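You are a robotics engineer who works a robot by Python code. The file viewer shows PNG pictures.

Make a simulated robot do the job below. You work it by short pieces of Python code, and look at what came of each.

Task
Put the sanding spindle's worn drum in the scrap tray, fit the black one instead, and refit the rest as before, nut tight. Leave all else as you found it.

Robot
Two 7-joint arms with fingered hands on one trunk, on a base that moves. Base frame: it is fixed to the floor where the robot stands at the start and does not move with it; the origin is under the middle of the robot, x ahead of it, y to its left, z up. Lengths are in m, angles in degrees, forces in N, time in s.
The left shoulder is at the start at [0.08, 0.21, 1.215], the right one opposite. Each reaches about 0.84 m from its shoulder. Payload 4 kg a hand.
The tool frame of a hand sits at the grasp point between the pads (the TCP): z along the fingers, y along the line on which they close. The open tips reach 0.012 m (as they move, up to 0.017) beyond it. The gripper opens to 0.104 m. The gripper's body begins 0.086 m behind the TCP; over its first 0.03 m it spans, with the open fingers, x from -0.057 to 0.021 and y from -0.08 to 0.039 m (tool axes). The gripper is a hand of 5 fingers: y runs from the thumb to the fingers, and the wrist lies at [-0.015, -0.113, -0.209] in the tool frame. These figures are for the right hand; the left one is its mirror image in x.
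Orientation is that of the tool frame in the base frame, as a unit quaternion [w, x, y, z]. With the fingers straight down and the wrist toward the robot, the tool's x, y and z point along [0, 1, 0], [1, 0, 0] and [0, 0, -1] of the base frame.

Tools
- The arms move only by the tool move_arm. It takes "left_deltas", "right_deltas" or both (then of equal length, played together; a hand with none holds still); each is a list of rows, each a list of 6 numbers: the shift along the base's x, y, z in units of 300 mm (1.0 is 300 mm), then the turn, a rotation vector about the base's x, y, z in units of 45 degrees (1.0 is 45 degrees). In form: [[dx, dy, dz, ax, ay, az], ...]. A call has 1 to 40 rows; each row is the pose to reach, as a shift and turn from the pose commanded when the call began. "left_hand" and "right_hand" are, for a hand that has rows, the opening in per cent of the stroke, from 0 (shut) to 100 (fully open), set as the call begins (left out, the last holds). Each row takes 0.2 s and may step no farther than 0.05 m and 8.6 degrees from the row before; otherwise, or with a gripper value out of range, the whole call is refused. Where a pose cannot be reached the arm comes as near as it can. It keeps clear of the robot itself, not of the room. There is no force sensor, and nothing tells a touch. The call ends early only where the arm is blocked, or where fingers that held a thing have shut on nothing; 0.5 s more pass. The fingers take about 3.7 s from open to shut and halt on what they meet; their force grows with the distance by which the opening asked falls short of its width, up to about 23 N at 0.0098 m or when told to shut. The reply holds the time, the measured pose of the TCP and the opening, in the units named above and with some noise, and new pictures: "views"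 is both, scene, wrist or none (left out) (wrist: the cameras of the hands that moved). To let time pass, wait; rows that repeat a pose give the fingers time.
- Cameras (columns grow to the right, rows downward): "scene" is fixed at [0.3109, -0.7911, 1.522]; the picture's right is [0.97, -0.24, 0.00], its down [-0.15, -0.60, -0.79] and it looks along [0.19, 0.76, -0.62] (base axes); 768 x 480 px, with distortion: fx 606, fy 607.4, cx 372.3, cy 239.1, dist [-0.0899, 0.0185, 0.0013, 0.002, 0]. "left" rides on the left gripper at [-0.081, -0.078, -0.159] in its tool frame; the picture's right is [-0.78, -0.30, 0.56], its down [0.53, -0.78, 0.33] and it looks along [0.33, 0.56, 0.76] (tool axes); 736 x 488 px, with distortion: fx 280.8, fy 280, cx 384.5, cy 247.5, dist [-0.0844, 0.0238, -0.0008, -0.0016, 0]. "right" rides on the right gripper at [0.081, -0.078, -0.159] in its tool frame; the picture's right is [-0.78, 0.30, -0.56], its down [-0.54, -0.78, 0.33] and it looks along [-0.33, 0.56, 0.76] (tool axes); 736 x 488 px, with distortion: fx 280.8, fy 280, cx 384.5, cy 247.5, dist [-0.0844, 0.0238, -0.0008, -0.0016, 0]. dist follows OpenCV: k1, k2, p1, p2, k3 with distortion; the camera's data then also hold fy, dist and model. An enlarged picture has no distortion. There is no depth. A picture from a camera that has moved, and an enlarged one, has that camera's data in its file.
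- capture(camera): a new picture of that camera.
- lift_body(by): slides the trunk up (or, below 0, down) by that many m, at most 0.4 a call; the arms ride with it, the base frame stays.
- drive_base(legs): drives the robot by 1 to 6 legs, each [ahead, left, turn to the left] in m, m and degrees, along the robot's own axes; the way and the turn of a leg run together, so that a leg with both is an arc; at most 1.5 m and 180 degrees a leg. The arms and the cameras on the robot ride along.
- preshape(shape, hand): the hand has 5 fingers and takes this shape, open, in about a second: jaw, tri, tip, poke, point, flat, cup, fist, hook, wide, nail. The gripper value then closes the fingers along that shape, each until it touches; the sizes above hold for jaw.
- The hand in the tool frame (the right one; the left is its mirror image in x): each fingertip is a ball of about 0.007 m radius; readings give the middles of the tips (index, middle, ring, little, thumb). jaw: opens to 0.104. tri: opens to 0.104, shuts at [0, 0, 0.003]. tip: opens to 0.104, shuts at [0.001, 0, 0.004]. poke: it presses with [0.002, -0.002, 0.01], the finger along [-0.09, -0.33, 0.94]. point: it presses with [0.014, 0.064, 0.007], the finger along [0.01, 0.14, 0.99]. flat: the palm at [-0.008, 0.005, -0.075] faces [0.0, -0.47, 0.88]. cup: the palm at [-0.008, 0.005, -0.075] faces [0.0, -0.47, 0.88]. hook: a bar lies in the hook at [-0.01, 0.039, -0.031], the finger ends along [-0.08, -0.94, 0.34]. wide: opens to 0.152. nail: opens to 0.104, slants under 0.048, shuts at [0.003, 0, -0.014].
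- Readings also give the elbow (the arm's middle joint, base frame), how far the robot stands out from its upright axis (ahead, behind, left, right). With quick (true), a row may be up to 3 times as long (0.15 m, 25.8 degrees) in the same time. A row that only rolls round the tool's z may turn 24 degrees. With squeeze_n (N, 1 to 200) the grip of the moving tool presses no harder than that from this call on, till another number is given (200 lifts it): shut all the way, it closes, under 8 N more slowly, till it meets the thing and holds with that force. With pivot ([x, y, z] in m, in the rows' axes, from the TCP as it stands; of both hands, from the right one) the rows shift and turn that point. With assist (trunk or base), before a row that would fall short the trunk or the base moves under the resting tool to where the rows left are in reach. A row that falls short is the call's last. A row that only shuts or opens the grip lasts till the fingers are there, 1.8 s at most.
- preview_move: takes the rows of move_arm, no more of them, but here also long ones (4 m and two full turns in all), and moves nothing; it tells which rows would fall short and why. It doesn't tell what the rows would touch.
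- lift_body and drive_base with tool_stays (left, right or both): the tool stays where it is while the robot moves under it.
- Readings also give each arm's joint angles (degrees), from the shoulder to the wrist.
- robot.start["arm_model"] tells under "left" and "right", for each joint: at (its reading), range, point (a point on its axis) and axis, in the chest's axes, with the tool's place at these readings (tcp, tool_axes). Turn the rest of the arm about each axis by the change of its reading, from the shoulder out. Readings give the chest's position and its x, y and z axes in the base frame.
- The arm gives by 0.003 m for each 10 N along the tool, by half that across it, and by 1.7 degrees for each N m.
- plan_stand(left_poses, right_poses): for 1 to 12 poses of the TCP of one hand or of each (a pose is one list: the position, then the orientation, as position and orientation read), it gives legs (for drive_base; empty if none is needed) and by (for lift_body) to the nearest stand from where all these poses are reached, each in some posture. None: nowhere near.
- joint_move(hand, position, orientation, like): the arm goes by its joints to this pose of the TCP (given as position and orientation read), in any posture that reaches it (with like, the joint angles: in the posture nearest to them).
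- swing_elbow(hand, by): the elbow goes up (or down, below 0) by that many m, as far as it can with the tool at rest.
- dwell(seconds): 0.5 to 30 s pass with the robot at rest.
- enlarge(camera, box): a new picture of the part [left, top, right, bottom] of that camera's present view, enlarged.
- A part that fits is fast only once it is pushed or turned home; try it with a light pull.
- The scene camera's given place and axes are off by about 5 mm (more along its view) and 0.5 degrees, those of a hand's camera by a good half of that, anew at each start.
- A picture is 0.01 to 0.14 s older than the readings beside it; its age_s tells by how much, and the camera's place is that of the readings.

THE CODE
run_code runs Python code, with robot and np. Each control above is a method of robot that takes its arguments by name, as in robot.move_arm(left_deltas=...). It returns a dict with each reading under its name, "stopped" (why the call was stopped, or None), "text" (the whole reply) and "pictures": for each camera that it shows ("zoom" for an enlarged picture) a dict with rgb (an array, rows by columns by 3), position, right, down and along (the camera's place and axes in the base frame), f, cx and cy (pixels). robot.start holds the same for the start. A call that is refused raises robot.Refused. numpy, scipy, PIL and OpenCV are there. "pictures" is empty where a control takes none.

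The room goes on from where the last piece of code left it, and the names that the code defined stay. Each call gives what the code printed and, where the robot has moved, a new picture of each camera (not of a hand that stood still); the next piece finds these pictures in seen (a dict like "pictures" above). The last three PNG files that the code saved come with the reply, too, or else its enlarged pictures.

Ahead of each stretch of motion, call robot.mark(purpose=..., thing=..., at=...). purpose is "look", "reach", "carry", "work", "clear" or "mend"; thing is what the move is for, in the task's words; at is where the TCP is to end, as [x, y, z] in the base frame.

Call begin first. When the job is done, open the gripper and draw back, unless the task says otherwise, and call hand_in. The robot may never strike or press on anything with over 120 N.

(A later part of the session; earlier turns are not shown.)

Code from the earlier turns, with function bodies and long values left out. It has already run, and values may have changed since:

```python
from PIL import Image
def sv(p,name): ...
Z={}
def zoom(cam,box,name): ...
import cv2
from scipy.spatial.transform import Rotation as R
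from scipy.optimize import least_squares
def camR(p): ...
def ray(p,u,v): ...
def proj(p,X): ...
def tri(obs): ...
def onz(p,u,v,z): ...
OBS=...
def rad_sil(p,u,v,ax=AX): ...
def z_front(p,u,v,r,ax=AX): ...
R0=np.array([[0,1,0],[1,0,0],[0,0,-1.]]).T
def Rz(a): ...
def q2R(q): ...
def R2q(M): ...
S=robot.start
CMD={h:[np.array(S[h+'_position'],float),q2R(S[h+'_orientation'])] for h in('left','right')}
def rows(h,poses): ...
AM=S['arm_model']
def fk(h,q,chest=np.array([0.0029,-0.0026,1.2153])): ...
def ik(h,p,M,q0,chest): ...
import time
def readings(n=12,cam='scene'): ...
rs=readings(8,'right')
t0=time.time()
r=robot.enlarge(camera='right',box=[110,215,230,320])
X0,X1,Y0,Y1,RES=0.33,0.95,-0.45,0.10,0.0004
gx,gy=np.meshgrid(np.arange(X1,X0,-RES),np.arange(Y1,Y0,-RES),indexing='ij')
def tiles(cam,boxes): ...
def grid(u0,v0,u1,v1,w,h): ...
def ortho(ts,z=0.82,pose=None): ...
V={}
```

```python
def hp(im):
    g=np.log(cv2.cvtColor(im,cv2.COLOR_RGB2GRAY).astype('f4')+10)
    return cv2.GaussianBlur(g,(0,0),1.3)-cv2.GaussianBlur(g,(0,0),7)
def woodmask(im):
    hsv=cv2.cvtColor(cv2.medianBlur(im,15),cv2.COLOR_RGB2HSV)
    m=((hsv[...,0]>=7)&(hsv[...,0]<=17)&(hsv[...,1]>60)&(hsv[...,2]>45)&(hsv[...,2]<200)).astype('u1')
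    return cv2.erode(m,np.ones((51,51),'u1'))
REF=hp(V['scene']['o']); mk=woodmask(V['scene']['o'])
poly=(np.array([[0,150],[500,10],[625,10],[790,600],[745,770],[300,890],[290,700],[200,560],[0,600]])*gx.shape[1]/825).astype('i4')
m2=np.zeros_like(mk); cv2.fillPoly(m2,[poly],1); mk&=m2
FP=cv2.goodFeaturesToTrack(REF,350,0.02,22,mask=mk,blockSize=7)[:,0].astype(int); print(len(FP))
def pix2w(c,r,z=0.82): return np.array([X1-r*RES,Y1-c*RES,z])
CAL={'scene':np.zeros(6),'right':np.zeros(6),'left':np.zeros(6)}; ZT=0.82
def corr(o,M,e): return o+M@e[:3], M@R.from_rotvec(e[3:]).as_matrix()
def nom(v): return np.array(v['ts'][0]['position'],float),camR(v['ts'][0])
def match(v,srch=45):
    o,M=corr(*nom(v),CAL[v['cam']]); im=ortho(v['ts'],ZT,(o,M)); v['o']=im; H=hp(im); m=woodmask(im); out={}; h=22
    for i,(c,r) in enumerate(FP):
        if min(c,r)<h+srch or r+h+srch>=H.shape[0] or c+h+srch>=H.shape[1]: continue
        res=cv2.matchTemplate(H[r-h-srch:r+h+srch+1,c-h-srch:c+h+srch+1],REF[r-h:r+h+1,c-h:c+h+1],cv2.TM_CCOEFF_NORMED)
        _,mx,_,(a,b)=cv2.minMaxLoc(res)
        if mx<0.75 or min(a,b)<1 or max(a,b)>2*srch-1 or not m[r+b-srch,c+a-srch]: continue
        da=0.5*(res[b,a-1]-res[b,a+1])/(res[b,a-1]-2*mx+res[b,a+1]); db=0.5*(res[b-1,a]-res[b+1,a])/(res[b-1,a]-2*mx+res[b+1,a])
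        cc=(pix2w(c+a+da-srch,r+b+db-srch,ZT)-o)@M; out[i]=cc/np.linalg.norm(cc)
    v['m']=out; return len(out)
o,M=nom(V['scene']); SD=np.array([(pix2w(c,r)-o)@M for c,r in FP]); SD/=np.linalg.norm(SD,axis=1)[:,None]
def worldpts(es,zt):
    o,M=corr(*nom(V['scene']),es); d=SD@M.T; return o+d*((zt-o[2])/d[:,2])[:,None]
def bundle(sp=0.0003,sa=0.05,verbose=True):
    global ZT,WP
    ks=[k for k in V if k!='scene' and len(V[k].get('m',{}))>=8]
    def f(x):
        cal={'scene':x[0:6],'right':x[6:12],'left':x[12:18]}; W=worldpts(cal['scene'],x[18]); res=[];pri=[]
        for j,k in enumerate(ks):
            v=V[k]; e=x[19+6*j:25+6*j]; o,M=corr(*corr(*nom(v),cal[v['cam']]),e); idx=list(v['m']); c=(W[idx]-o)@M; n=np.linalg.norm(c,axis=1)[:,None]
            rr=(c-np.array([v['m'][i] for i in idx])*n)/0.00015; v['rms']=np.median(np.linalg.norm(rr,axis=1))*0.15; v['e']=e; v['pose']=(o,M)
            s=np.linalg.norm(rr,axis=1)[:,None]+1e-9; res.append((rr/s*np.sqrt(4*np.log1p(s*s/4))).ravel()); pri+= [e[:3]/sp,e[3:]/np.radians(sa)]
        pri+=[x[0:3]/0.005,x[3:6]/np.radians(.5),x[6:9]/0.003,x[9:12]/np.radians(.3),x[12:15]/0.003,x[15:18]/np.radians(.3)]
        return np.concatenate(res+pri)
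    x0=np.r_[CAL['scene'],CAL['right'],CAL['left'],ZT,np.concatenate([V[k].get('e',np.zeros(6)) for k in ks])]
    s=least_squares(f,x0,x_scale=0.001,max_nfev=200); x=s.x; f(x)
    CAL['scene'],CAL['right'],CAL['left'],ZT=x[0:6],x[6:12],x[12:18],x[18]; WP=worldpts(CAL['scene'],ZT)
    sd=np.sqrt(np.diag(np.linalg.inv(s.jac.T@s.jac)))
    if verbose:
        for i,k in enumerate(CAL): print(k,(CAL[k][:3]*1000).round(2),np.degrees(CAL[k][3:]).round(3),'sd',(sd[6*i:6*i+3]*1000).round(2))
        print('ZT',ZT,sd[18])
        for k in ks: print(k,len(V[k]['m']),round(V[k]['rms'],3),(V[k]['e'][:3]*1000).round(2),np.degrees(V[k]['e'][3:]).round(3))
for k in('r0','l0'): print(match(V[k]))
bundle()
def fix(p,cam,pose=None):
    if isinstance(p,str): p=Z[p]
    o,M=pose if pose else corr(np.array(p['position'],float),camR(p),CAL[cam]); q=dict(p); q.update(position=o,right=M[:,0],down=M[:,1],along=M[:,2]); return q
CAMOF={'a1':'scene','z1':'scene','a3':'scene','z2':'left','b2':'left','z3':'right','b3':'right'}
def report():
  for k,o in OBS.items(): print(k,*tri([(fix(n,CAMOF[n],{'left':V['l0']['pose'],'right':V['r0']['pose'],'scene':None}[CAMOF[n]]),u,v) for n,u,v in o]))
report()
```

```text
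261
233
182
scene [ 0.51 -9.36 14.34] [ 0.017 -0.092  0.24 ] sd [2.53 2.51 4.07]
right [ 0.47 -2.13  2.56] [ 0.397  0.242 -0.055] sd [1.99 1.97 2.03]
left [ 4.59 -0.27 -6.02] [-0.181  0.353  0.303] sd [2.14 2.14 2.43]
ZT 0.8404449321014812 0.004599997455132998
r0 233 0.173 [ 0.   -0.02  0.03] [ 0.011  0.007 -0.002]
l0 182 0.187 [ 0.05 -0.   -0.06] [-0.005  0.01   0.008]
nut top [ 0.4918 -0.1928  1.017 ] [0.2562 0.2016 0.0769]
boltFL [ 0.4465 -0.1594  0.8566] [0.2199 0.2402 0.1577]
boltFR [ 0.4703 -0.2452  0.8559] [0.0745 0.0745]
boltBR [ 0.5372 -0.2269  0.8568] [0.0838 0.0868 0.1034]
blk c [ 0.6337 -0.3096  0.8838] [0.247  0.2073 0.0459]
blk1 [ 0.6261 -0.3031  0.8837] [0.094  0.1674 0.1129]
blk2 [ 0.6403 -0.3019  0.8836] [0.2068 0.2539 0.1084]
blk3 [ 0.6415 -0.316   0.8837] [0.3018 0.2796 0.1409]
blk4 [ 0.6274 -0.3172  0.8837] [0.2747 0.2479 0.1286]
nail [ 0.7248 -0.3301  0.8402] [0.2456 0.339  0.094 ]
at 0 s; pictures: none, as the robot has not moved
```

```python
robot.mark(purpose='reach',thing='nut',at=[0.492,-0.193,1.017])
r=robot.lift_body(by=0.2,tool_stays='right'); print(r['text'])
r=robot.preshape(shape='tri',hand='right'); print(r['text']); LAST=r
```

```text
time: 3.4
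left_position: [0.5714, -0.0059, 1.3241]
left_orientation: [-0.002, 0.707, 0.707, 0.0]
left_grip_width: 0.1035
left_shape: jaw
left_fingertips: [[-0.0062, 0.0587, 0.0023], [0.0113, 0.0592, 0.0044], [0.0285, 0.0598, 0.0001], [0.043, 0.0569, -0.0195], [0.0003, -0.0585, 0.0015]]
left_joint angles: [-21.1, 67.6, -10.6, 78.0, -7.3, -111.8, 23.4]
left_elbow: [0.3343, 0.118, 1.2812]
right_position: [0.4464, -0.3778, 1.2923]
right_orientation: [-0.002, 0.707, 0.707, -0.001]
right_grip_width: 0.1035
right_shape: jaw
right_fingertips: [[0.0054, 0.0576, 0.0043], [-0.0107, 0.0591, 0.0046], [-0.0284, 0.0598, 0.0002], [-0.0431, 0.0569, -0.0195], [0.0002, -0.059, 0.0022]]
right_joint angles: [77.2, 70.6, -51.3, 107.7, 67.7, -96.1, 14.7]
right_elbow: [0.1286, -0.484, 1.3015]
trunk travel left (down, up): [-0.79, 0.05]
robot x, y, heading: [-0.0018, 0.0011, 0.3]
stands out: [0.648, 0.27, 0.291, 0.556]
chest position: [0.0036, -0.0023, 1.4134]
chest axes: [[1.0, 0.0, -0.0026], [0.0, 1.0, 0.0015], [0.0026, -0.0015, 1.0]]
time: 4.3
left_position: [0.5714, -0.0061, 1.3246]
left_orientation: [-0.001, 0.707, 0.707, 0.001]
left_grip_width: 0.1035
left_shape: jaw
left_fingertips: [[-0.0062, 0.0587, 0.0023], [0.0113, 0.0592, 0.0044], [0.0285, 0.0598, 0.0001], [0.043, 0.0569, -0.0195], [0.0003, -0.0585, 0.0015]]
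left_joint angles: [-21.1, 67.7, -10.6, 77.9, -7.3, -111.8, 23.4]
left_elbow: [0.3343, 0.118, 1.2812]
right_position: [0.4463, -0.3798, 1.2932]
right_orientation: [-0.002, 0.707, 0.707, 0.0]
right_grip_width: 0.1024
right_shape: tri
right_fingertips: [[0.0092, 0.0583, 0.0034], [-0.0091, 0.0589, 0.0045], [-0.0251, -0.0082, -0.0498], [-0.0359, -0.0082, -0.0556], [-0.0005, -0.0601, 0.0021]]
right_joint angles: [77.2, 70.7, -51.2, 107.7, 67.8, -96.1, 14.7]
right_elbow: [0.1286, -0.484, 1.3015]
trunk travel left (down, up): [-0.79, 0.05]
robot x, y, heading: [-0.0018, 0.0011, 0.3]
stands out: [0.648, 0.27, 0.291, 0.556]
chest position: [0.0035, -0.0023, 1.4134]
chest axes: [[1.0, 0.0, -0.0025], [0.0, 1.0, 0.0015], [0.0025, -0.0015, 1.0]]
at 4 s; pictures: scene, left
```

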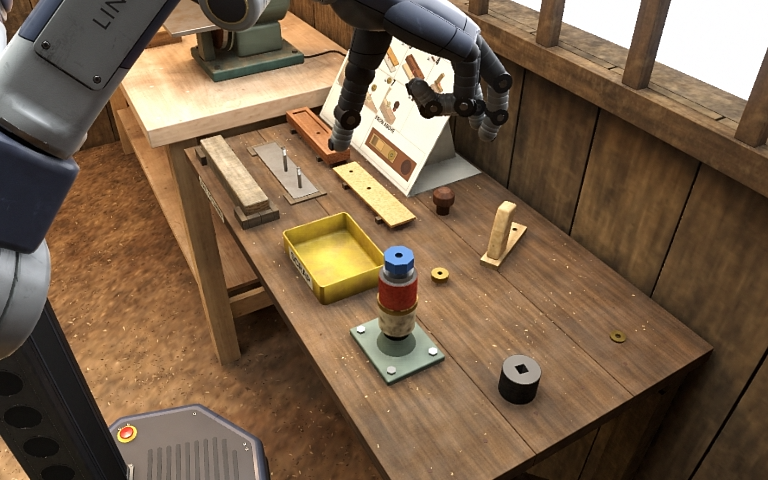

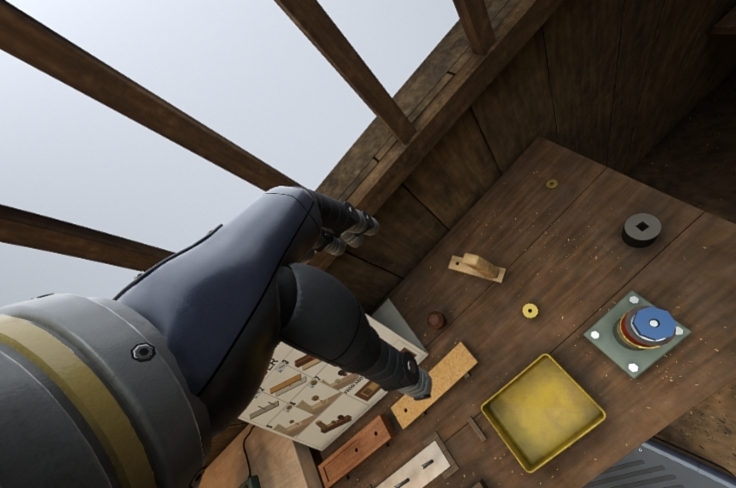

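```python
V['l1']=dict(cam='left',ts=tiles('left',grid(440,140,736,440,150,100)))
print(match(V['l1'])); bundle(); report()
print(nom(V['l1'])[0],nom(V['l0'])[0])
Image.fromarray(V['l1']['o']).resize((412,465)).save('o.png')
```

```text
208
scene [ 1.39 -2.53 -1.58] [ 0.028 -0.088  0.251] sd [2.55 2.04 2.21]
right [ 1.75 -1.84  0.34] [ 0.389  0.227 -0.044] sd [1.97 1.97 1.97]
left [1.03 2.77 0.28] [-0.207  0.342  0.316] sd [1.99 2.06 2.  ]
ZT 0.8220565445532144 0.0023636882867690335
r0 233 0.177 [ 0.02 -0.02  0.  ] [ 0.011  0.006 -0.001]
l0 182 0.198 [-0.37 -0.48 -0.05] [0.033 0.009 0.005]
l1 208 0.218 [0.38 0.51 0.05] [-0.038 -0.     0.004]
nut top [ 0.4946 -0.1896  1.0045] [0.2772 0.2586 0.0495]
boltFL [ 0.4478 -0.1549  0.8388] [0.2219 0.2424 0.1582]
boltFR [ 0.4724 -0.2437  0.838 ] [0.076 0.076]
boltBR [ 0.5416 -0.2247  0.839 ] [0.0797 0.0747 0.0998]
blk c [ 0.6414 -0.3102  0.8668] [0.2617 0.2368 0.0413]
blk1 [ 0.6335 -0.3035  0.8668] [0.1047 0.1966 0.1346]
blk2 [ 0.6481 -0.3023  0.8667] [0.2204 0.285  0.1268]
blk3 [ 0.6494 -0.3169  0.8667] [0.3188 0.3115 0.1522]
blk4 [ 0.6348 -0.3182  0.8668] [0.2912 0.2799 0.1395]
nail [ 0.7355 -0.3314  0.8217] [0.2556 0.3545 0.0991]
[ 0.4953 -0.0871  1.4838] [ 0.4935 -0.0878  1.2826]
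at 4 s; pictures: o.png
```

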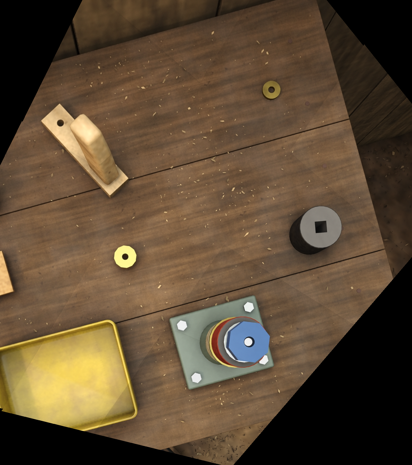

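```python
ST=dict(p=np.array([0.4463,-0.3789,1.2929]),yaw=0.0)
LOG=[]
def TR(yaw): return Rz(yaw)@R0
def send(path,hand=None,views='none',**kw):
    global LAST
    CMD['right']=[ST['p'].copy(),TR(ST['yaw'])]
    rs=[[float(x) for x in np.r_[(np.array(w[:3])-ST['p'])/0.3,0,0,(w[3]-ST['yaw'])/45]] for w in path]
    if hand is not None: kw['right_hand']=float(hand)
    r=robot.move_arm(right_deltas=rs,**kw); LAST=r
    ST['p']=np.array(path[-1][:3],float); ST['yaw']=float(path[-1][3])
    dp=(np.array(r['right_position'])-ST['p'])*1000; dr=R.from_matrix(q2R(r['right_orientation'])@TR(ST['yaw']).T).as_rotvec(degrees=True)
    LOG.append((ST['p'].copy(),ST['yaw'],dp,dr,r['right_grip_width']))
    print('t',r['time'],'cmd',ST['p'],round(ST['yaw'],1),'err mm',dp.round(1),'deg',dr.round(2),'w',r['right_grip_width'],'STOPPED '+str(r['stopped']) if r['stopped'] else '')
    if r['stopped']: print(r['text']); raise RuntimeError('stopped')
    return r
def here(): return np.r_[ST['p'],ST['yaw']]
def plan(wps,step=0.035,astep=8.0,blend=0.03,endstep=0.012,startstep=0.015):
    P=[here()]+[np.array(w,float) for w in wps]; D=[P[0]]
    for i in range(1,len(P)-1):
        la=np.linalg.norm((P[i]-P[i-1])[:3]); lb=np.linalg.norm((P[i+1]-P[i])[:3]); b=min(blend,la*0.5,lb*0.5)
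        A=P[i]+(P[i-1]-P[i])*b/max(la,1e-9); B=P[i]+(P[i+1]-P[i])*b/max(lb,1e-9)
        D+=[(1-t)**2*A+2*t*(1-t)*P[i]+t*t*B for t in np.linspace(0,1,12)]
    D=np.array(D+[P[-1]]); dd=np.diff(D,axis=0)
    s=np.r_[0,np.cumsum(np.maximum(np.linalg.norm(dd[:,:3],axis=1)/step,np.abs(dd[:,3])/astep)+1e-9)]; L=s[-1]
    ss=np.linspace(0,L,600); v=np.minimum(1,np.minimum(np.sqrt(min(1,startstep/step*0.6)**2+0.7*ss),np.sqrt(min(1,endstep/step*0.6)**2+0.5*(L-ss))))
    T=np.r_[0,np.cumsum(np.diff(ss)/(0.5*(v[1:]+v[:-1])))]; n=max(1,int(np.ceil(T[-1])))
    sk=np.interp(np.linspace(0,T[-1],n+1)[1:],T,ss)
    return np.array([np.interp(sk,s,D[:,j]) for j in range(4)]).T
def go(wps,hand=None,sq=None,**kw):
    k={} if sq is None else dict(squeeze_n=sq)
    return send(plan(wps,**kw),hand,**k)
AX=np.array([0.4946,-0.1896])
robot.mark(purpose='reach',thing='nut',at=[0.4946,-0.1896,1.003])
r=go([[*AX,1.12,-45],[*AX,1.05,-51.9]],hand=62,blend=0.035); print(r['text'])
```

```text
t 7.8 cmd [ 0.4946 -0.1896  1.05  ] -51.9 err mm [-0.9  0.8  2.3] deg [0.22 0.07 0.07] w 0.064 
time: 7.8
left_position: [0.5715, -0.0063, 1.3243]
left_orientation: [-0.002, 0.707, 0.707, 0.0]
left_grip_width: 0.1035
left_shape: jaw
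left_fingertips: [[-0.0062, 0.0587, 0.0023], [0.0113, 0.0592, 0.0044], [0.0285, 0.0598, 0.0001], [0.043, 0.0569, -0.0195], [0.0003, -0.0585, 0.0015]]
left_joint angles: [-21.2, 67.5, -10.6, 78.0, -7.3, -111.8, 23.5]
left_elbow: [0.3336, 0.1163, 1.2824]
right_position: [0.4937, -0.1888, 1.0523]
right_orientation: [-0.002, 0.945, 0.327, 0.0]
right_grip_width: 0.064
right_shape: tri
right_fingertips: [[0.0088, 0.0392, 0.0047], [-0.0084, 0.0389, 0.0038], [-0.024, -0.0071, -0.0557], [-0.037, -0.0074, -0.0609], [0.0003, -0.0399, 0.0032]]
right_joint angles: [35.8, 46.2, -82.9, 94.9, 9.3, -105.6, 96.7]
right_elbow: [0.2406, -0.3482, 1.2044]
right joints allow a turn about the tool's z of: [80.0, -250.0]
trunk travel left (down, up): [-0.79, 0.05]
robot x, y, heading: [-0.0018, 0.0011, 0.3]
stands out: [0.648, 0.27, 0.293, 0.426]
chest position: [0.0044, -0.0013, 1.4138]
chest axes: [[1.0, 0.0, -0.0029], [0.0, 1.0, 0.0007], [0.0029, -0.0007, 1.0]]
at 8 s; pictures: scene, right
```

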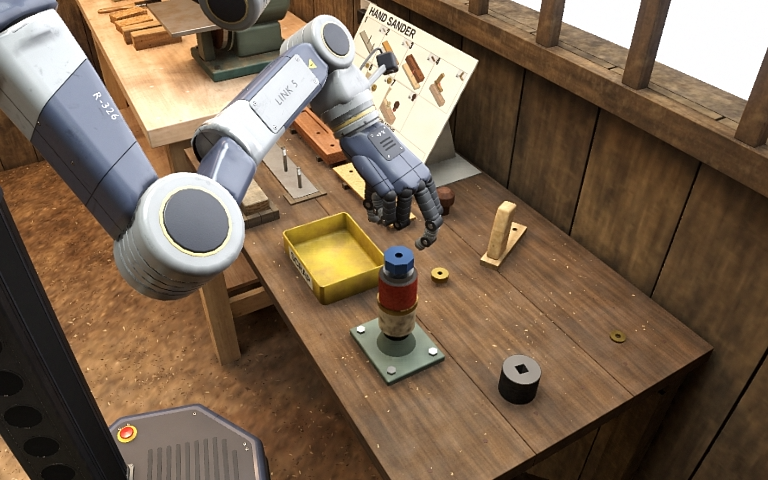

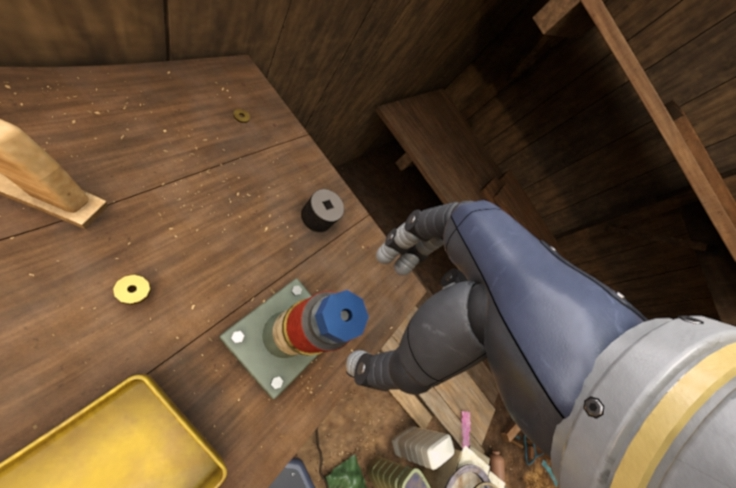

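```python
def addview(name,box=(0,60,420,488),w=220,h=146):
    V[name]=dict(cam='right',ts=tiles('right',grid(*box,w,h)),cmd=here(),rd=LAST); print(name,match(V[name]))
addview('r1'); bundle(sp=0.0005,sa=0.07); report()
zoom('right',[300,220,460,390],'d1'); zoom('scene',[330,180,470,300],'d2')
print(nom(V['r1'])[0], np.array(LAST['right_position'])+q2R(LAST['right_orientation'])@np.array([0.081,-0.078,-0.159]), LAST['right_orientation'])
```

```text
r1 171
scene [ 2.12 -4.35  1.45] [ 0.028 -0.129  0.22 ] sd [1.81 1.72 1.79]
right [ 1.36 -3.15  0.3 ] [ 0.404  0.256 -0.08 ] sd [1.43 1.18 1.61]
left [0.79 2.75 0.18] [-0.229  0.321  0.272] sd [1.44 1.19 1.68]
ZT 0.8248711976355395 0.002298198212454344
r0 233 0.177 [-0.19  0.09  0.22] [ 0.019 -0.039 -0.006]
l0 182 0.197 [-0.72 -0.73 -0.38] [0.021 0.021 0.013]
l1 208 0.217 [0.73 0.8  0.38] [-0.033 -0.005  0.002]
r1 171 0.215 [ 0.22 -0.18 -0.21] [0.003 0.052 0.002]
nut top [ 0.4948 -0.1889  1.0065] [0.2682 0.2467 0.0588]
boltFL [ 0.4482 -0.1545  0.8415] [0.2182 0.2391 0.1612]
boltFR [ 0.4727 -0.2428  0.8408] [0.0748 0.0748]
boltBR [ 0.5416 -0.2239  0.8417] [0.0812 0.0773 0.1033]
blk c [ 0.641  -0.3089  0.8694] [0.2554 0.2308 0.0378]
blk1 [ 0.6331 -0.3023  0.8694] [0.0989 0.1903 0.131 ]
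blk2 [ 0.6477 -0.301   0.8693] [0.2141 0.2784 0.1231]
blk3 [ 0.6489 -0.3156  0.8693] [0.3119 0.3049 0.1476]
blk4 [ 0.6344 -0.3168  0.8694] [0.2846 0.2734 0.1346]
nail [ 0.7347 -0.33    0.8246] [0.2521 0.3528 0.101 ]
[ 0.5097 -0.0776  1.2111] [ 0.5094 -0.078   1.2117] [-0.002, 0.945, 0.327, 0.0]
at 8 s; pictures: d1.png, d2.png
```

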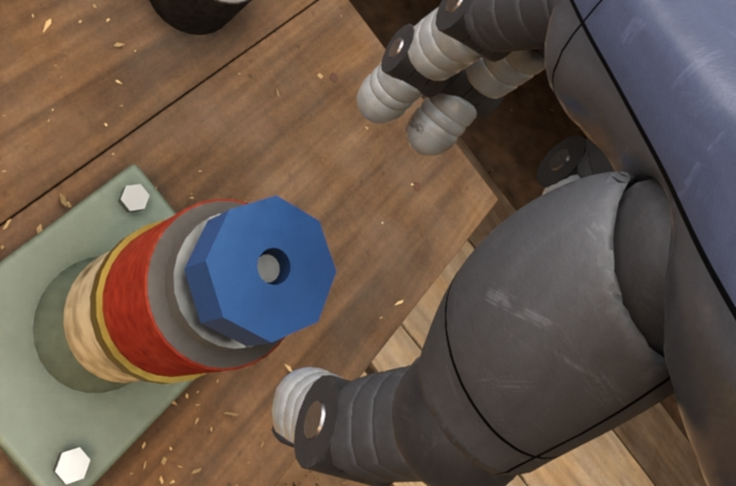

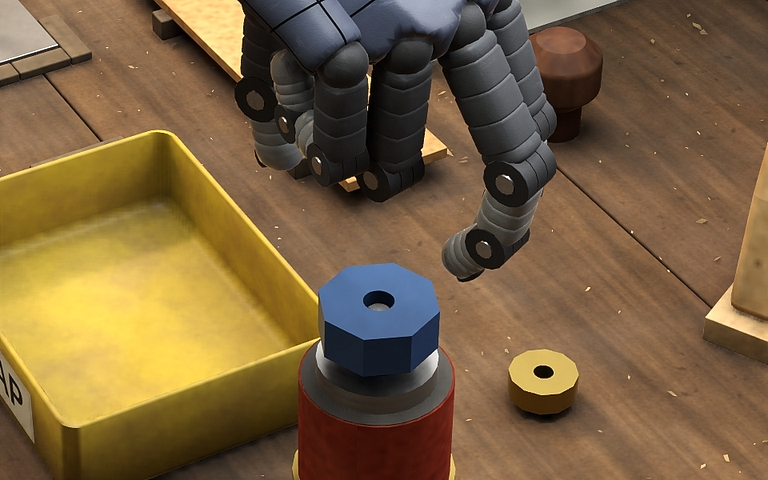

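```python
CT=np.array([0.081,-0.078,-0.159])
# camera axes in tool frame from readings
MC=R.from_matrix([q2R(S['right_orientation']).T@nom(V['r0'])[1], q2R(V['r1']['rd']['right_orientation']).T@nom(V['r1'])[1]]).mean().as_matrix(); print(MC.T)
def toolpose(v):
    o,M=v['pose']; e=CAL['right']; Mn=M@R.from_rotvec(e[3:]).as_matrix().T; on=o-Mn@e[:3]; Rt=Mn@MC.T; return on-Rt@CT,Rt
def draw(p,curves,name,scale=1):
    im=np.ascontiguousarray(p['rgb']).copy()
    for c in curves:
        uv=proj(p,c); cv2.polylines(im,[(uv*16).astype('i4')],True,(0,255,0),1,cv2.LINE_AA,4)
    Image.fromarray(im).save(name)
def circ(c,r,n=48,a0=0,M=np.eye(3)): 
    a=np.radians(a0)+np.arange(n)*2*np.pi/n; return np.array(c)+np.c_[r*np.cos(a),r*np.sin(a),0*a]@M.T
def ball(p,c,r=0.007):
    d=c-p['position'];d/=np.linalg.norm(d); a=np.cross(d,[0,0,1]);a/=np.linalg.norm(a); return circ(c,r,M=np.c_[a,np.cross(d,a),d])
tp,Rt=toolpose(V['r1']); print(tp)
tips=np.array(LAST['right_fingertips'])@Rt.T+tp
pr=fix('d1','right',V['r1']['pose']); ps=fix('d2','scene')
print(tri([(pr,274,266),(ps,378,299)]))
for p,n in((pr,'e1.png'),(ps,'e2.png')): draw(p,[ball(p,t) for t in tips[[0,1,4]]]+[circ([0.4948,-0.1889,1.0065],0.021,8,15.6)],n)
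```

```text
[[-0.7751  0.2949 -0.5588]
 [-0.535  -0.7768  0.3322]
 [-0.3362  0.5564  0.7599]]
[ 0.4941 -0.1884  1.052 ]
(array([ 0.4948, -0.1887,  1.007 ]), array([0.1323, 0.1323]))
at 8 s; pictures: e1.png, e2.png
```

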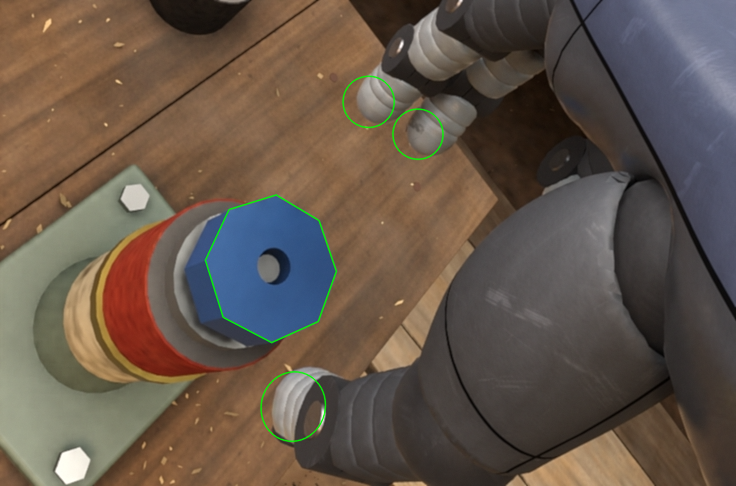

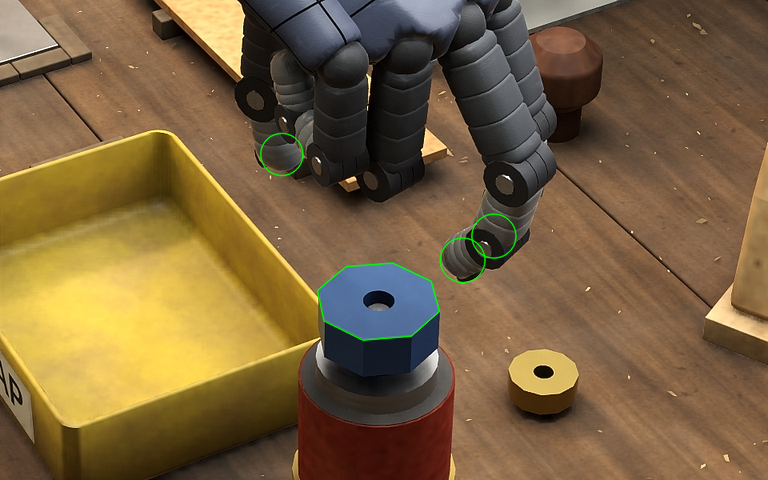

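```python
zoom('right',[350,215,470,295],'f1'); zoom('right',[320,325,440,405],'f2'); zoom('scene',[340,190,468,270],'f3')
for n,c,po in(('f1','right',V['r1']['pose']),('f2','right',V['r1']['pose']),('f3','scene',None)):
    p=fix(n,c,po); draw(p,[ball(p,t) for t in tips[[0,1,4]]],n+'.png'); print(proj(p,tips[[0,1,4]]))
```

```text
[[186.2126 249.4366]
 [292.5355 319.1275]
 [ 23.8113 905.7269]]
[[ 368.5052 -400.0639]
 [ 470.3407 -333.3144]
 [ 212.9582  228.5271]]
[[524.1285 293.214 ]
 [477.281  329.4241]
 [206.355  170.8824]]
at 8 s; pictures: f1.png, f2.png, f3.png
```

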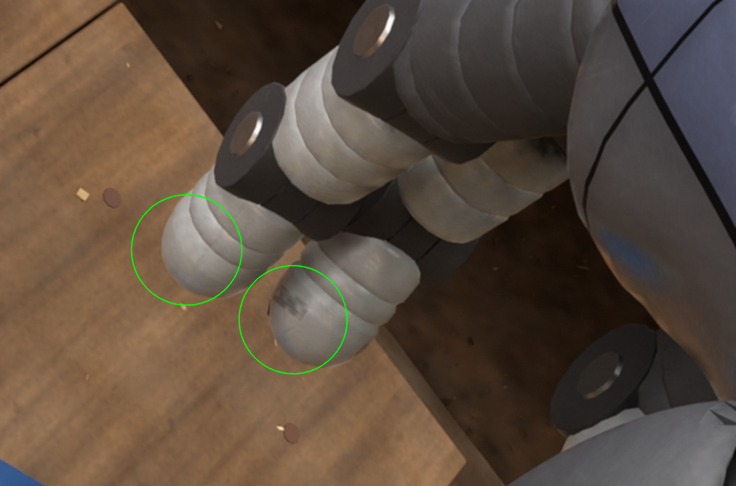

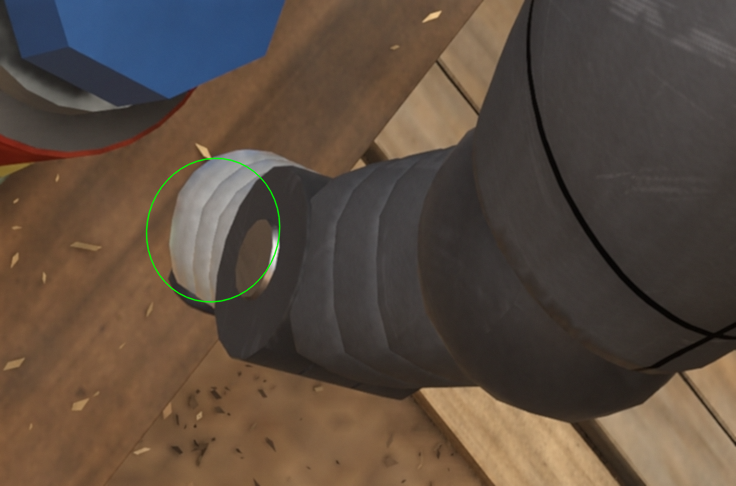

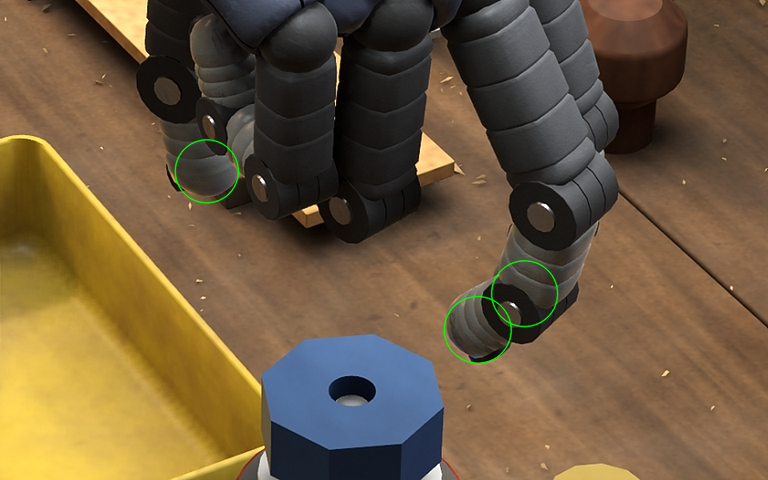

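```python
FT=np.array(V['r1']['rd']['right_fingertips'])
def cdir(p,u,v):
    if isinstance(p,str): p=Z[p]
    d=np.array([(u-p['cx'])/p['f'],(v-p['cy'])/p['f'],1]); return d/np.linalg.norm(d)
TIPOBS=[('r1','right',FT[0],cdir('f1',212,247)),('r1','right',FT[1],cdir('f1',320,316)),('r1','right',FT[4],cdir('f2',240,228)),('r1','scene',FT[1],cdir('f3',476,327)),('r1','scene',FT[4],cdir('f3',203,168))]
def bundle(sp=0.0005,sa=0.07,verbose=True,stip=0.001):
    global ZT,WP
    ks=[k for k in V if k!='scene' and len(V[k].get('m',{}))>=8]
    def f(x):
        cal={'scene':x[0:6],'right':x[6:12],'left':x[12:18]}; W=worldpts(cal['scene'],x[18]); res=[];pri=[]
        for j,k in enumerate(ks):
            v=V[k]; e=x[19+6*j:25+6*j]; on,Mn=corr(*nom(v),e); o,M=corr(on,Mn,cal[v['cam']]); idx=list(v['m']); c=(W[idx]-o)@M; n=np.linalg.norm(c,axis=1)[:,None]
            rr=(c-np.array([v['m'][i] for i in idx])*n)/0.00015; v['rms']=np.median(np.linalg.norm(rr,axis=1))*0.15; v['e']=e; v['pose']=(o,M); Rt=Mn@MC.T; v['tool']=(on-Rt@CT,Rt)
            s=np.linalg.norm(rr,axis=1)[:,None]+1e-9; res.append((rr/s*np.sqrt(4*np.log1p(s*s/4))).ravel()); pri+= [e[:3]/sp,e[3:]/np.radians(sa)]
        for k,cam,pt,d in TIPOBS:
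            tp,Rt=V[k]['tool']; o,M=V[k]['pose'] if cam=='right' else corr(*nom(V['scene']),cal['scene']); c=(tp+Rt@pt-o)@M; pri.append((c-d*np.linalg.norm(c))/stip)
        pri+=[x[0:3]/0.005,x[3:6]/np.radians(.5),x[6:9]/0.003,x[9:12]/np.radians(.3),x[12:15]/0.003,x[15:18]/np.radians(.3)]
        return np.concatenate(res+pri)
    x0=np.r_[CAL['scene'],CAL['right'],CAL['left'],ZT,np.concatenate([V[k].get('e',np.zeros(6)) for k in ks])]
    s=least_squares(f,x0,x_scale=0.001,max_nfev=100); x=s.x; f(x)
    CAL['scene'],CAL['right'],CAL['left'],ZT=x[0:6],x[6:12],x[12:18],x[18]; WP=worldpts(CAL['scene'],ZT)
    sd=np.sqrt(np.diag(np.linalg.inv(s.jac.T@s.jac)))
    if verbose:
        for i,k in enumerate(CAL): print(k,(CAL[k][:3]*1000).round(2),np.degrees(CAL[k][3:]).round(3),'sd',(sd[6*i:6*i+3]*1000).round(2))
        print('ZT',ZT,sd[18])
        for k in ks: print(k,len(V[k]['m']),round(V[k]['rms'],3),(V[k]['e'][:3]*1000).round(2),np.degrees(V[k]['e'][3:]).round(3), ((V[k]['tool'][0]-V[k]['cmd'][:3])*1000).round(2) if 'cmd' in V[k] else '')
bundle(); report()
print(tri([(fix('d1','right',V['r1']['pose']),274,266),(fix('d2','scene'),378,299)]))
```

```text
scene [ 0.49 -3.51  3.6 ] [ 0.029 -0.008  0.313] sd [1.48 0.7  1.32]
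right [-1.36 -3.07  1.13] [0.325 0.291 0.035] sd [0.57 0.54 0.72]
left [0.59 3.69 2.62] [-0.146  0.367  0.386] sd [0.91 0.76 0.81]
ZT 0.8224027463205111 0.0010102752680857992
r0 233 0.177 [ 0.04 -0.21  0.4 ] [ 0.019 -0.018 -0.003] 
l0 182 0.197 [-0.68 -0.7  -0.28] [0.023 0.023 0.016] 
l1 208 0.218 [0.7  0.79 0.35] [-0.03  -0.004  0.005] 
r1 171 0.215 [ 0.37  0.2  -0.26] [-0.005  0.065  0.002] [-1.    1.19  2.03]
nut top [ 0.4952 -0.1875  1.0042] [0.2731 0.2359 0.065 ]
boltFL [ 0.4487 -0.1529  0.8391] [0.218  0.2397 0.1592]
boltFR [ 0.473  -0.2414  0.8383] [0.0734 0.0734]
boltBR [ 0.5419 -0.2226  0.8393] [0.0803 0.0796 0.1027]
blk c [ 0.6412 -0.308   0.867 ] [0.2575 0.2265 0.0416]
blk1 [ 0.6334 -0.3013  0.867 ] [0.1006 0.1858 0.1258]
blk2 [ 0.6479 -0.3001  0.8668] [0.216  0.2742 0.1192]
blk3 [ 0.6491 -0.3146  0.8669] [0.3139 0.3007 0.1472]
blk4 [ 0.6346 -0.3158  0.867 ] [0.2865 0.2689 0.1345]
nail [ 0.7349 -0.3292  0.8221] [0.2527 0.3524 0.1001]
(array([ 0.4952, -0.1873,  1.0046]), array([0.1257, 0.1257]))
at 8 s; pictures: none, as the robot has not moved
```

```python
AX=np.array([0.4952,-0.1874]); OFF=np.array([-0.0009,0.001,0.002])
def C(x,y,z,yaw): return np.r_[np.array([x,y,z])-OFF,yaw]
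go([C(*AX,1.02,-51.9),C(*AX,1.001,-51.9)],step=0.02)
def grip(v,sq=None,n=1):
    k={} if sq is None else dict(squeeze_n=sq)
    r=send([here()]*n,v,**k); print(np.array(r['right_fingertips'])[[0,1,4]].tolist()); return r
grip(0,200)
zoom('right',[320,215,490,385],'d1'); zoom('scene',[330,200,470,310],'d2')
```

```text
t 9.0 cmd [ 0.4961 -0.1884  0.999 ] -51.9 err mm [-1.9  1.7  2.4] deg [0.18 0.18 0.07] w 0.064 
t 11.1 cmd [ 0.4961 -0.1884  0.999 ] -51.9 err mm [-2.3 -1.   2.5] deg [0.11 0.04 0.07] w 0.031 
[[0.0092, 0.0232, 0.0035], [-0.0098, 0.0225, 0.0032], [0.0, -0.0244, 0.0033]]
at 11 s; pictures: scene, right, d1.png, d2.png
```

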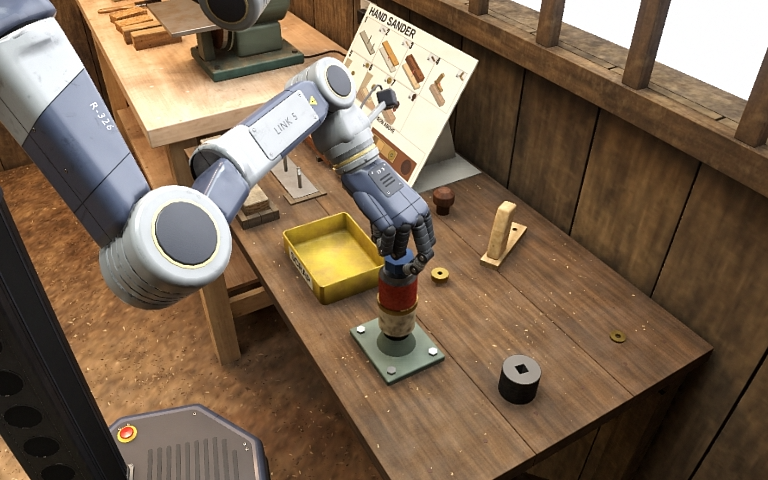

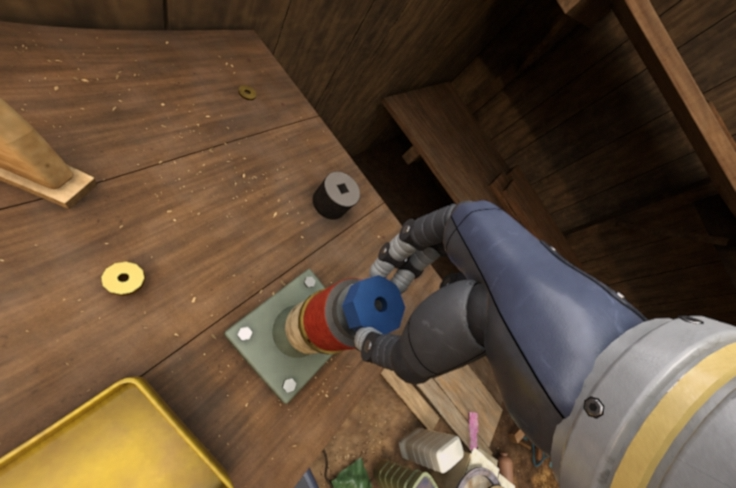

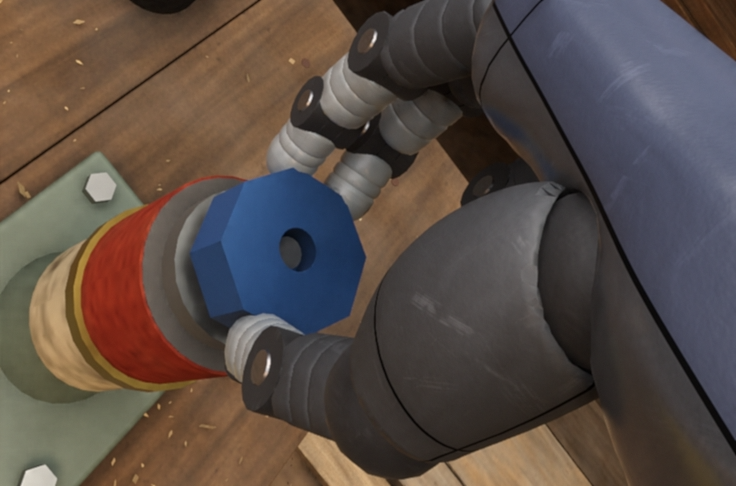

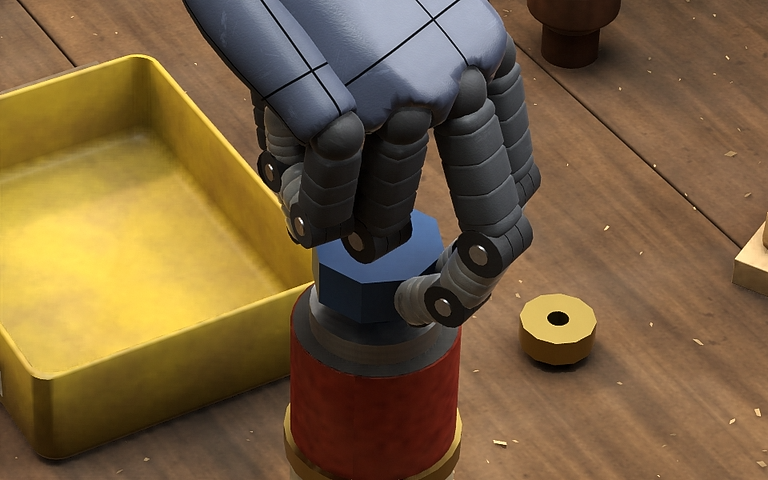

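```python
from scipy.ndimage import map_coordinates
def locate(v):
    o0,M0=corr(*nom(v),CAL[v['cam']]); idx=list(v['m']); D=np.array([v['m'][i] for i in idx])
    def f(e):
        o,M=corr(o0,M0,e); c=(WP[idx]-o)@M; return ((c-D*np.linalg.norm(c,axis=1)[:,None])/0.0002).ravel()
    e=least_squares(f,np.zeros(6),loss='cauchy',x_scale=0.001).x; v['pose']=corr(o0,M0,e); v['tool']=toolpose(v)
    tp,Rt=v['tool']; print('tool',tp,'minus cmd',((tp-v['cmd'][:3])*1000).round(2),R.from_matrix(Rt@TR(v['cmd'][3]).T).as_rotvec(degrees=True).round(2)); return v['tool']
def edgefit(model,x0,pics,srch=(14,7,4,3),thr=4.0,prior=None,names=None):
    # model(x,p)-> list of (points Nx3, tangents Nx3)
    x=np.array(x0,float); ims=[cv2.GaussianBlur(p['rgb'].astype('f4'),(0,0),1.0) for p in pics]
    for sr in srch:
        obs=[]
        for p,im in zip(pics,ims):
            P,T=model(x,p); uv=proj(p,P); t=proj(p,P+T*1e-4)-uv; t/=np.linalg.norm(t,axis=1)[:,None]; n=np.c_[-t[:,1],t[:,0]]
            ss=np.arange(-sr-1,sr+1.01,0.5); Q=uv[:,None]+ss[None,:,None]*n[:,None]
            pr=np.mean([np.stack([map_coordinates(im[...,c],[Q[...,1]+k*t[:,None,1],Q[...,0]+k*t[:,None,0]],order=1,mode='nearest') for c in range(3)],-1) for k in(-2,0,2)],0)
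            g=np.linalg.norm(pr[:,2:]-pr[:,:-2],axis=-1); j=g[:,1:-1].argmax(1)+1; ii=np.arange(len(j)); a,b,c=g[ii,j-1],g[ii,j],g[ii,j+1]
            ok=(b>thr)&(b>=a)&(b>=c)&(uv[:,0]>2)&(uv[:,1]>2)&(uv[:,0]<im.shape[1]-3)&(uv[:,1]<im.shape[0]-3)
            d=ss[1:-1][j]+0.25*(a-c)/np.minimum(a-2*b+c,-1e-6); obs.append((uv+d[:,None]*n,n,ok))
        def f(y):
            r=[((proj(p,model(y,p)[0])-q)*n).sum(1)[ok] for p,(q,n,ok) in zip(pics,obs)]
            return np.concatenate(r+([prior(y)] if prior else []))
        s=least_squares(f,x,loss='cauchy',f_scale=max(0.6,sr/6),x_scale='jac'); x=s.x
    print('fit',x.round(5),'inl',int((np.abs(s.fun)<1).sum()),'/',len(s.fun))
    if names:
        for p,nm in zip(pics,names):
            im=np.ascontiguousarray(p['rgb']).copy()
            for u in proj(p,model(x,p)[0]): cv2.circle(im,tuple(int(k) for k in (u*16)),14,(0,255,0),-1,cv2.LINE_AA,4)
            Image.fromarray(im).save(nm+'.png')
    return x
def ring(c,r,n=60,a0=0,a1=360,M=np.eye(3)):
    a=np.radians(np.linspace(a0,a1,n,endpoint=False)); return np.array(c)+np.c_[r*np.cos(a),r*np.sin(a),0*a]@M.T,np.c_[-np.sin(a),np.cos(a),0*a]@M.T
def gon(c,r,k,a0,m=7,M=np.eye(3)):
    Vv=circ(c,r,k,a0,M); W=np.roll(Vv,-1,0); t=np.linspace(0.15,0.85,m)
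    return (Vv[:,None]+(W-Vv)[:,None]*t[None,:,None]).reshape(-1,3),np.repeat((W-Vv)/np.linalg.norm(W-Vv,axis=1)[:,None],m,0)
def cat(*L): return np.concatenate([l[0] for l in L]),np.concatenate([l[1] for l in L])
def nutm(x,p): return cat(gon(x[:3],x[4],8,x[3]),ring(x[:3],x[5],20))
addview('r2'); tp,Rt=locate(V['r2'])
x=edgefit(nutm,[*AX,1.0044,15.6,0.021,0.0055],[fix('d1','right',V['r2']['pose']),fix('a1','scene'),fix('z2','left',V['l0']['pose']),fix('z3','right',V['r0']['pose'])],names=['e1'])
NUT0=x.copy(); print('in tool',(x[:3]-tp)@Rt*1000)
```

```text
r2 145
tool [ 0.494  -0.1884  1.0019] minus cmd [-2.14 -0.03  2.88] [ 0.19  0.05 -0.03]
fit [ 0.4953 -0.1874  1.0042 15.4058  0.021   0.0052] inl 274 / 291
in tool [ 1.6479 -0.0046 -2.2789]
at 11 s; pictures: e1.png
```

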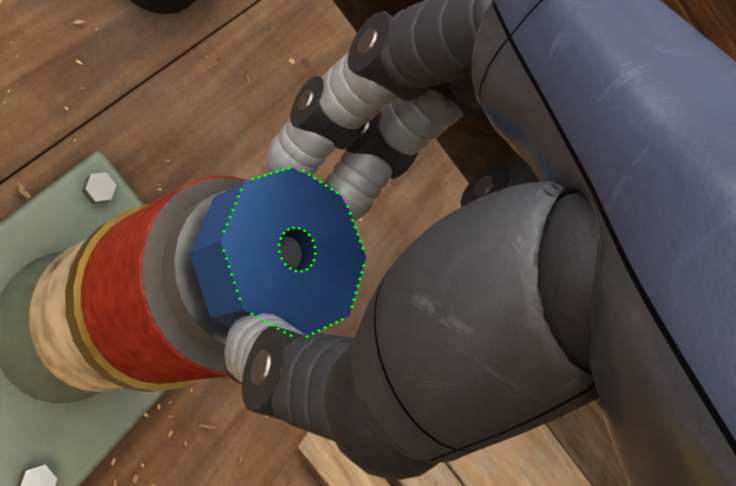

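```python
robot.mark(purpose='work',thing='nut',at=[0.4952,-0.1874,1.003])
def roll(to,dz=0,dxy=(0,0),hand=None,astep=8.4,**kw):
    h=here(); return go([[h[0]+dxy[0],h[1]+dxy[1],h[2]+dz,to]],hand=hand,astep=astep,endstep=0.03,startstep=0.03,**kw)
r=roll(38.1,dz=0.0005,dxy=(0.0004,0.0))
print(np.array(r['right_fingertips'])[[0,1,4]].tolist(), r['right_joint angles'])
def checknut(name,z,ang,show=True,box=(0,0,420,488)):
    addview(name,box); tp,Rt=locate(V[name])
    zoom('right',[320,215,490,385],'d1'); zoom('scene',[330,200,470,310],'d2')
    x=edgefit(lambda x,p:nutm(np.r_[x,0.021,0.0052],p),[*AX,z,ang],[fix('d1','right',V[name]['pose'])],names=['d1'],prior=lambda y:(y[:2]-NUT0[:2])/0.0001)
    print('nut rise',round((x[2]-NUT0[2])*1000,2),'in tool',(x[:3]-tp)@Rt*1000); return x
checknut('r3',1.005,15.4+85)
```

```text
t 13.9 cmd [ 0.4965 -0.1884  0.9995] 38.1 err mm [-4.2  2.2  2.7] deg [ 0.05 -0.15  0.05] w 0.029 
[[0.0087, 0.0194, 0.0031], [-0.0098, 0.0225, 0.0032], [-0.001, -0.0235, 0.0032]] [55.1, 77.5, -122.0, 91.2, 64.8, -22.3, 13.6]
r3 69
tool [ 0.4937 -0.1857  1.0021] minus cmd [-2.76  2.67  2.64] [ 0.01 -0.15 -0.03]
fit [ 0.4953 -0.1871  1.0045 98.0292] inl 64 / 72
nut rise 0.33 in tool [-2.0524  0.3191 -2.3488]
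at 14 s; pictures: scene, right, d2.png, d1.png
```

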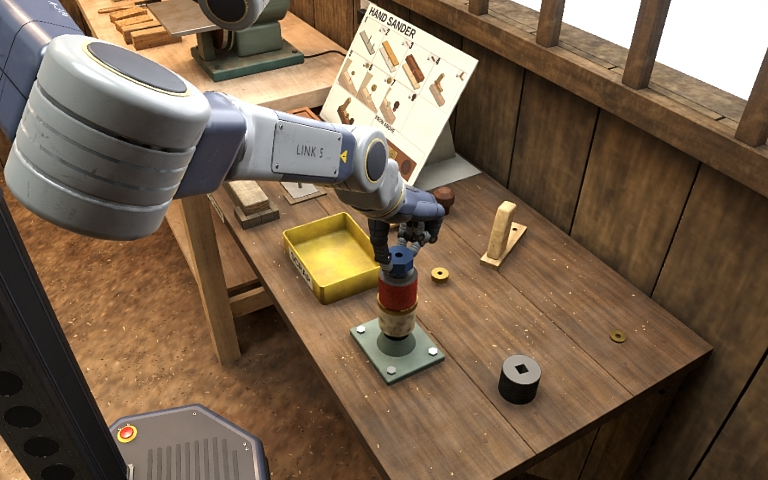

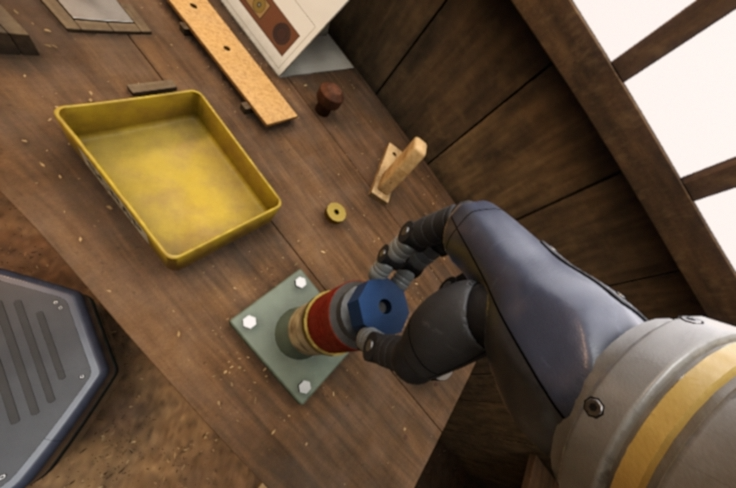

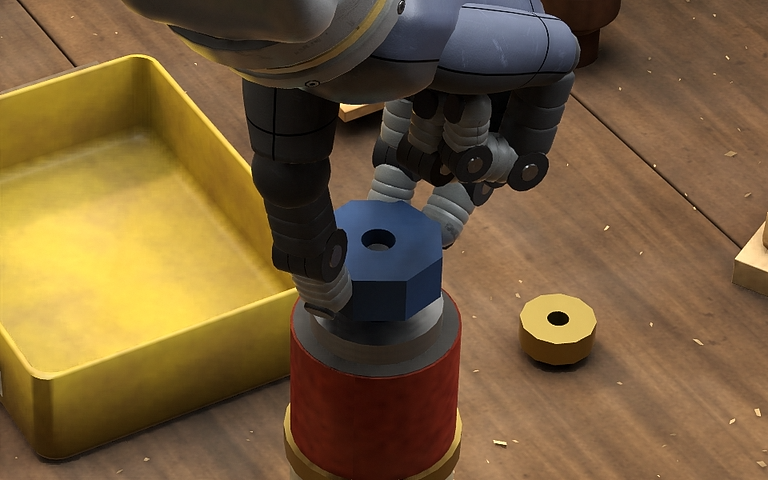

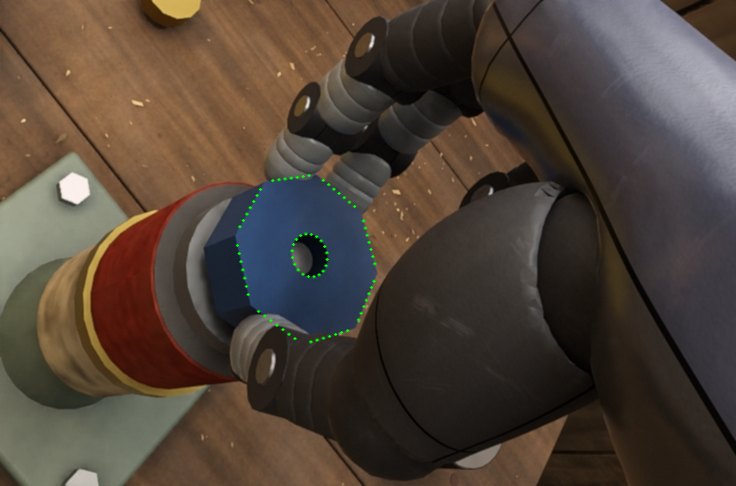

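```python
zoom('scene',[336,238,464,318],'g1'); zoom('scene',[336,290,464,370],'g2')
def nutscene(n,z,ang,nm=None):
    return edgefit(lambda x,p:nutm(np.r_[x,0.021,0.0052],p),[*NUT0[:2],z,ang],[fix(n,'scene')],names=nm,prior=lambda y:(y[:2]-NUT0[:2])/np.array([0.0002,0.000003]))
a=nutscene('a1',1.0042,15.4); b=nutscene('g1',1.005,98,['g1']); print((b-a)[2]*1000)
print(LAST['text'])
```

```text
fit [ 0.4955 -0.1874  1.0041 15.3986] inl 76 / 77
fit [ 0.4955 -0.1874  1.0044 97.9515] inl 59 / 64
0.32223869759473445
time: 13.9
left_position: [0.5717, -0.0061, 1.3242]
left_orientation: [-0.002, 0.707, 0.707, 0.0]
left_grip_width: 0.1035
left_shape: jaw
left_fingertips: [[-0.0062, 0.0587, 0.0023], [0.0113, 0.0592, 0.0044], [0.0285, 0.0598, 0.0001], [0.043, 0.0569, -0.0195], [0.0003, -0.0585, 0.0015]]
left_joint angles: [-21.2, 67.3, -10.7, 78.0, -7.3, -111.6, 23.5]
left_elbow: [0.3329, 0.1155, 1.2801]
right_position: [0.4923, -0.1862, 1.0022]
right_orientation: [0.001, 0.437, 0.899, 0.001]
right_grip_width: 0.029
right_shape: tri
right_fingertips: [[0.0087, 0.0194, 0.0031], [-0.0098, 0.0225, 0.0032], [-0.0241, -0.0041, -0.0659], [-0.0374, -0.0051, -0.0707], [-0.001, -0.0235, 0.0032]]
right_joint angles: [55.1, 77.5, -122.0, 91.2, 64.8, -22.3, 13.6]
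right_elbow: [0.2319, -0.4636, 1.362]
right joints allow a turn about the tool's z of: [180.0, 0.0]
trunk travel left (down, up): [-0.79, 0.05]
robot x, y, heading: [-0.0018, 0.0011, 0.3]
stands out: [0.648, 0.27, 0.293, 0.532]
chest position: [0.0041, -0.0007, 1.4166]
chest axes: [[1.0, -0.0001, -0.0028], [0.0001, 1.0, 0.0005], [0.0028, -0.0005, 1.0]]
at 14 s; pictures: g2.png, g1.png
```

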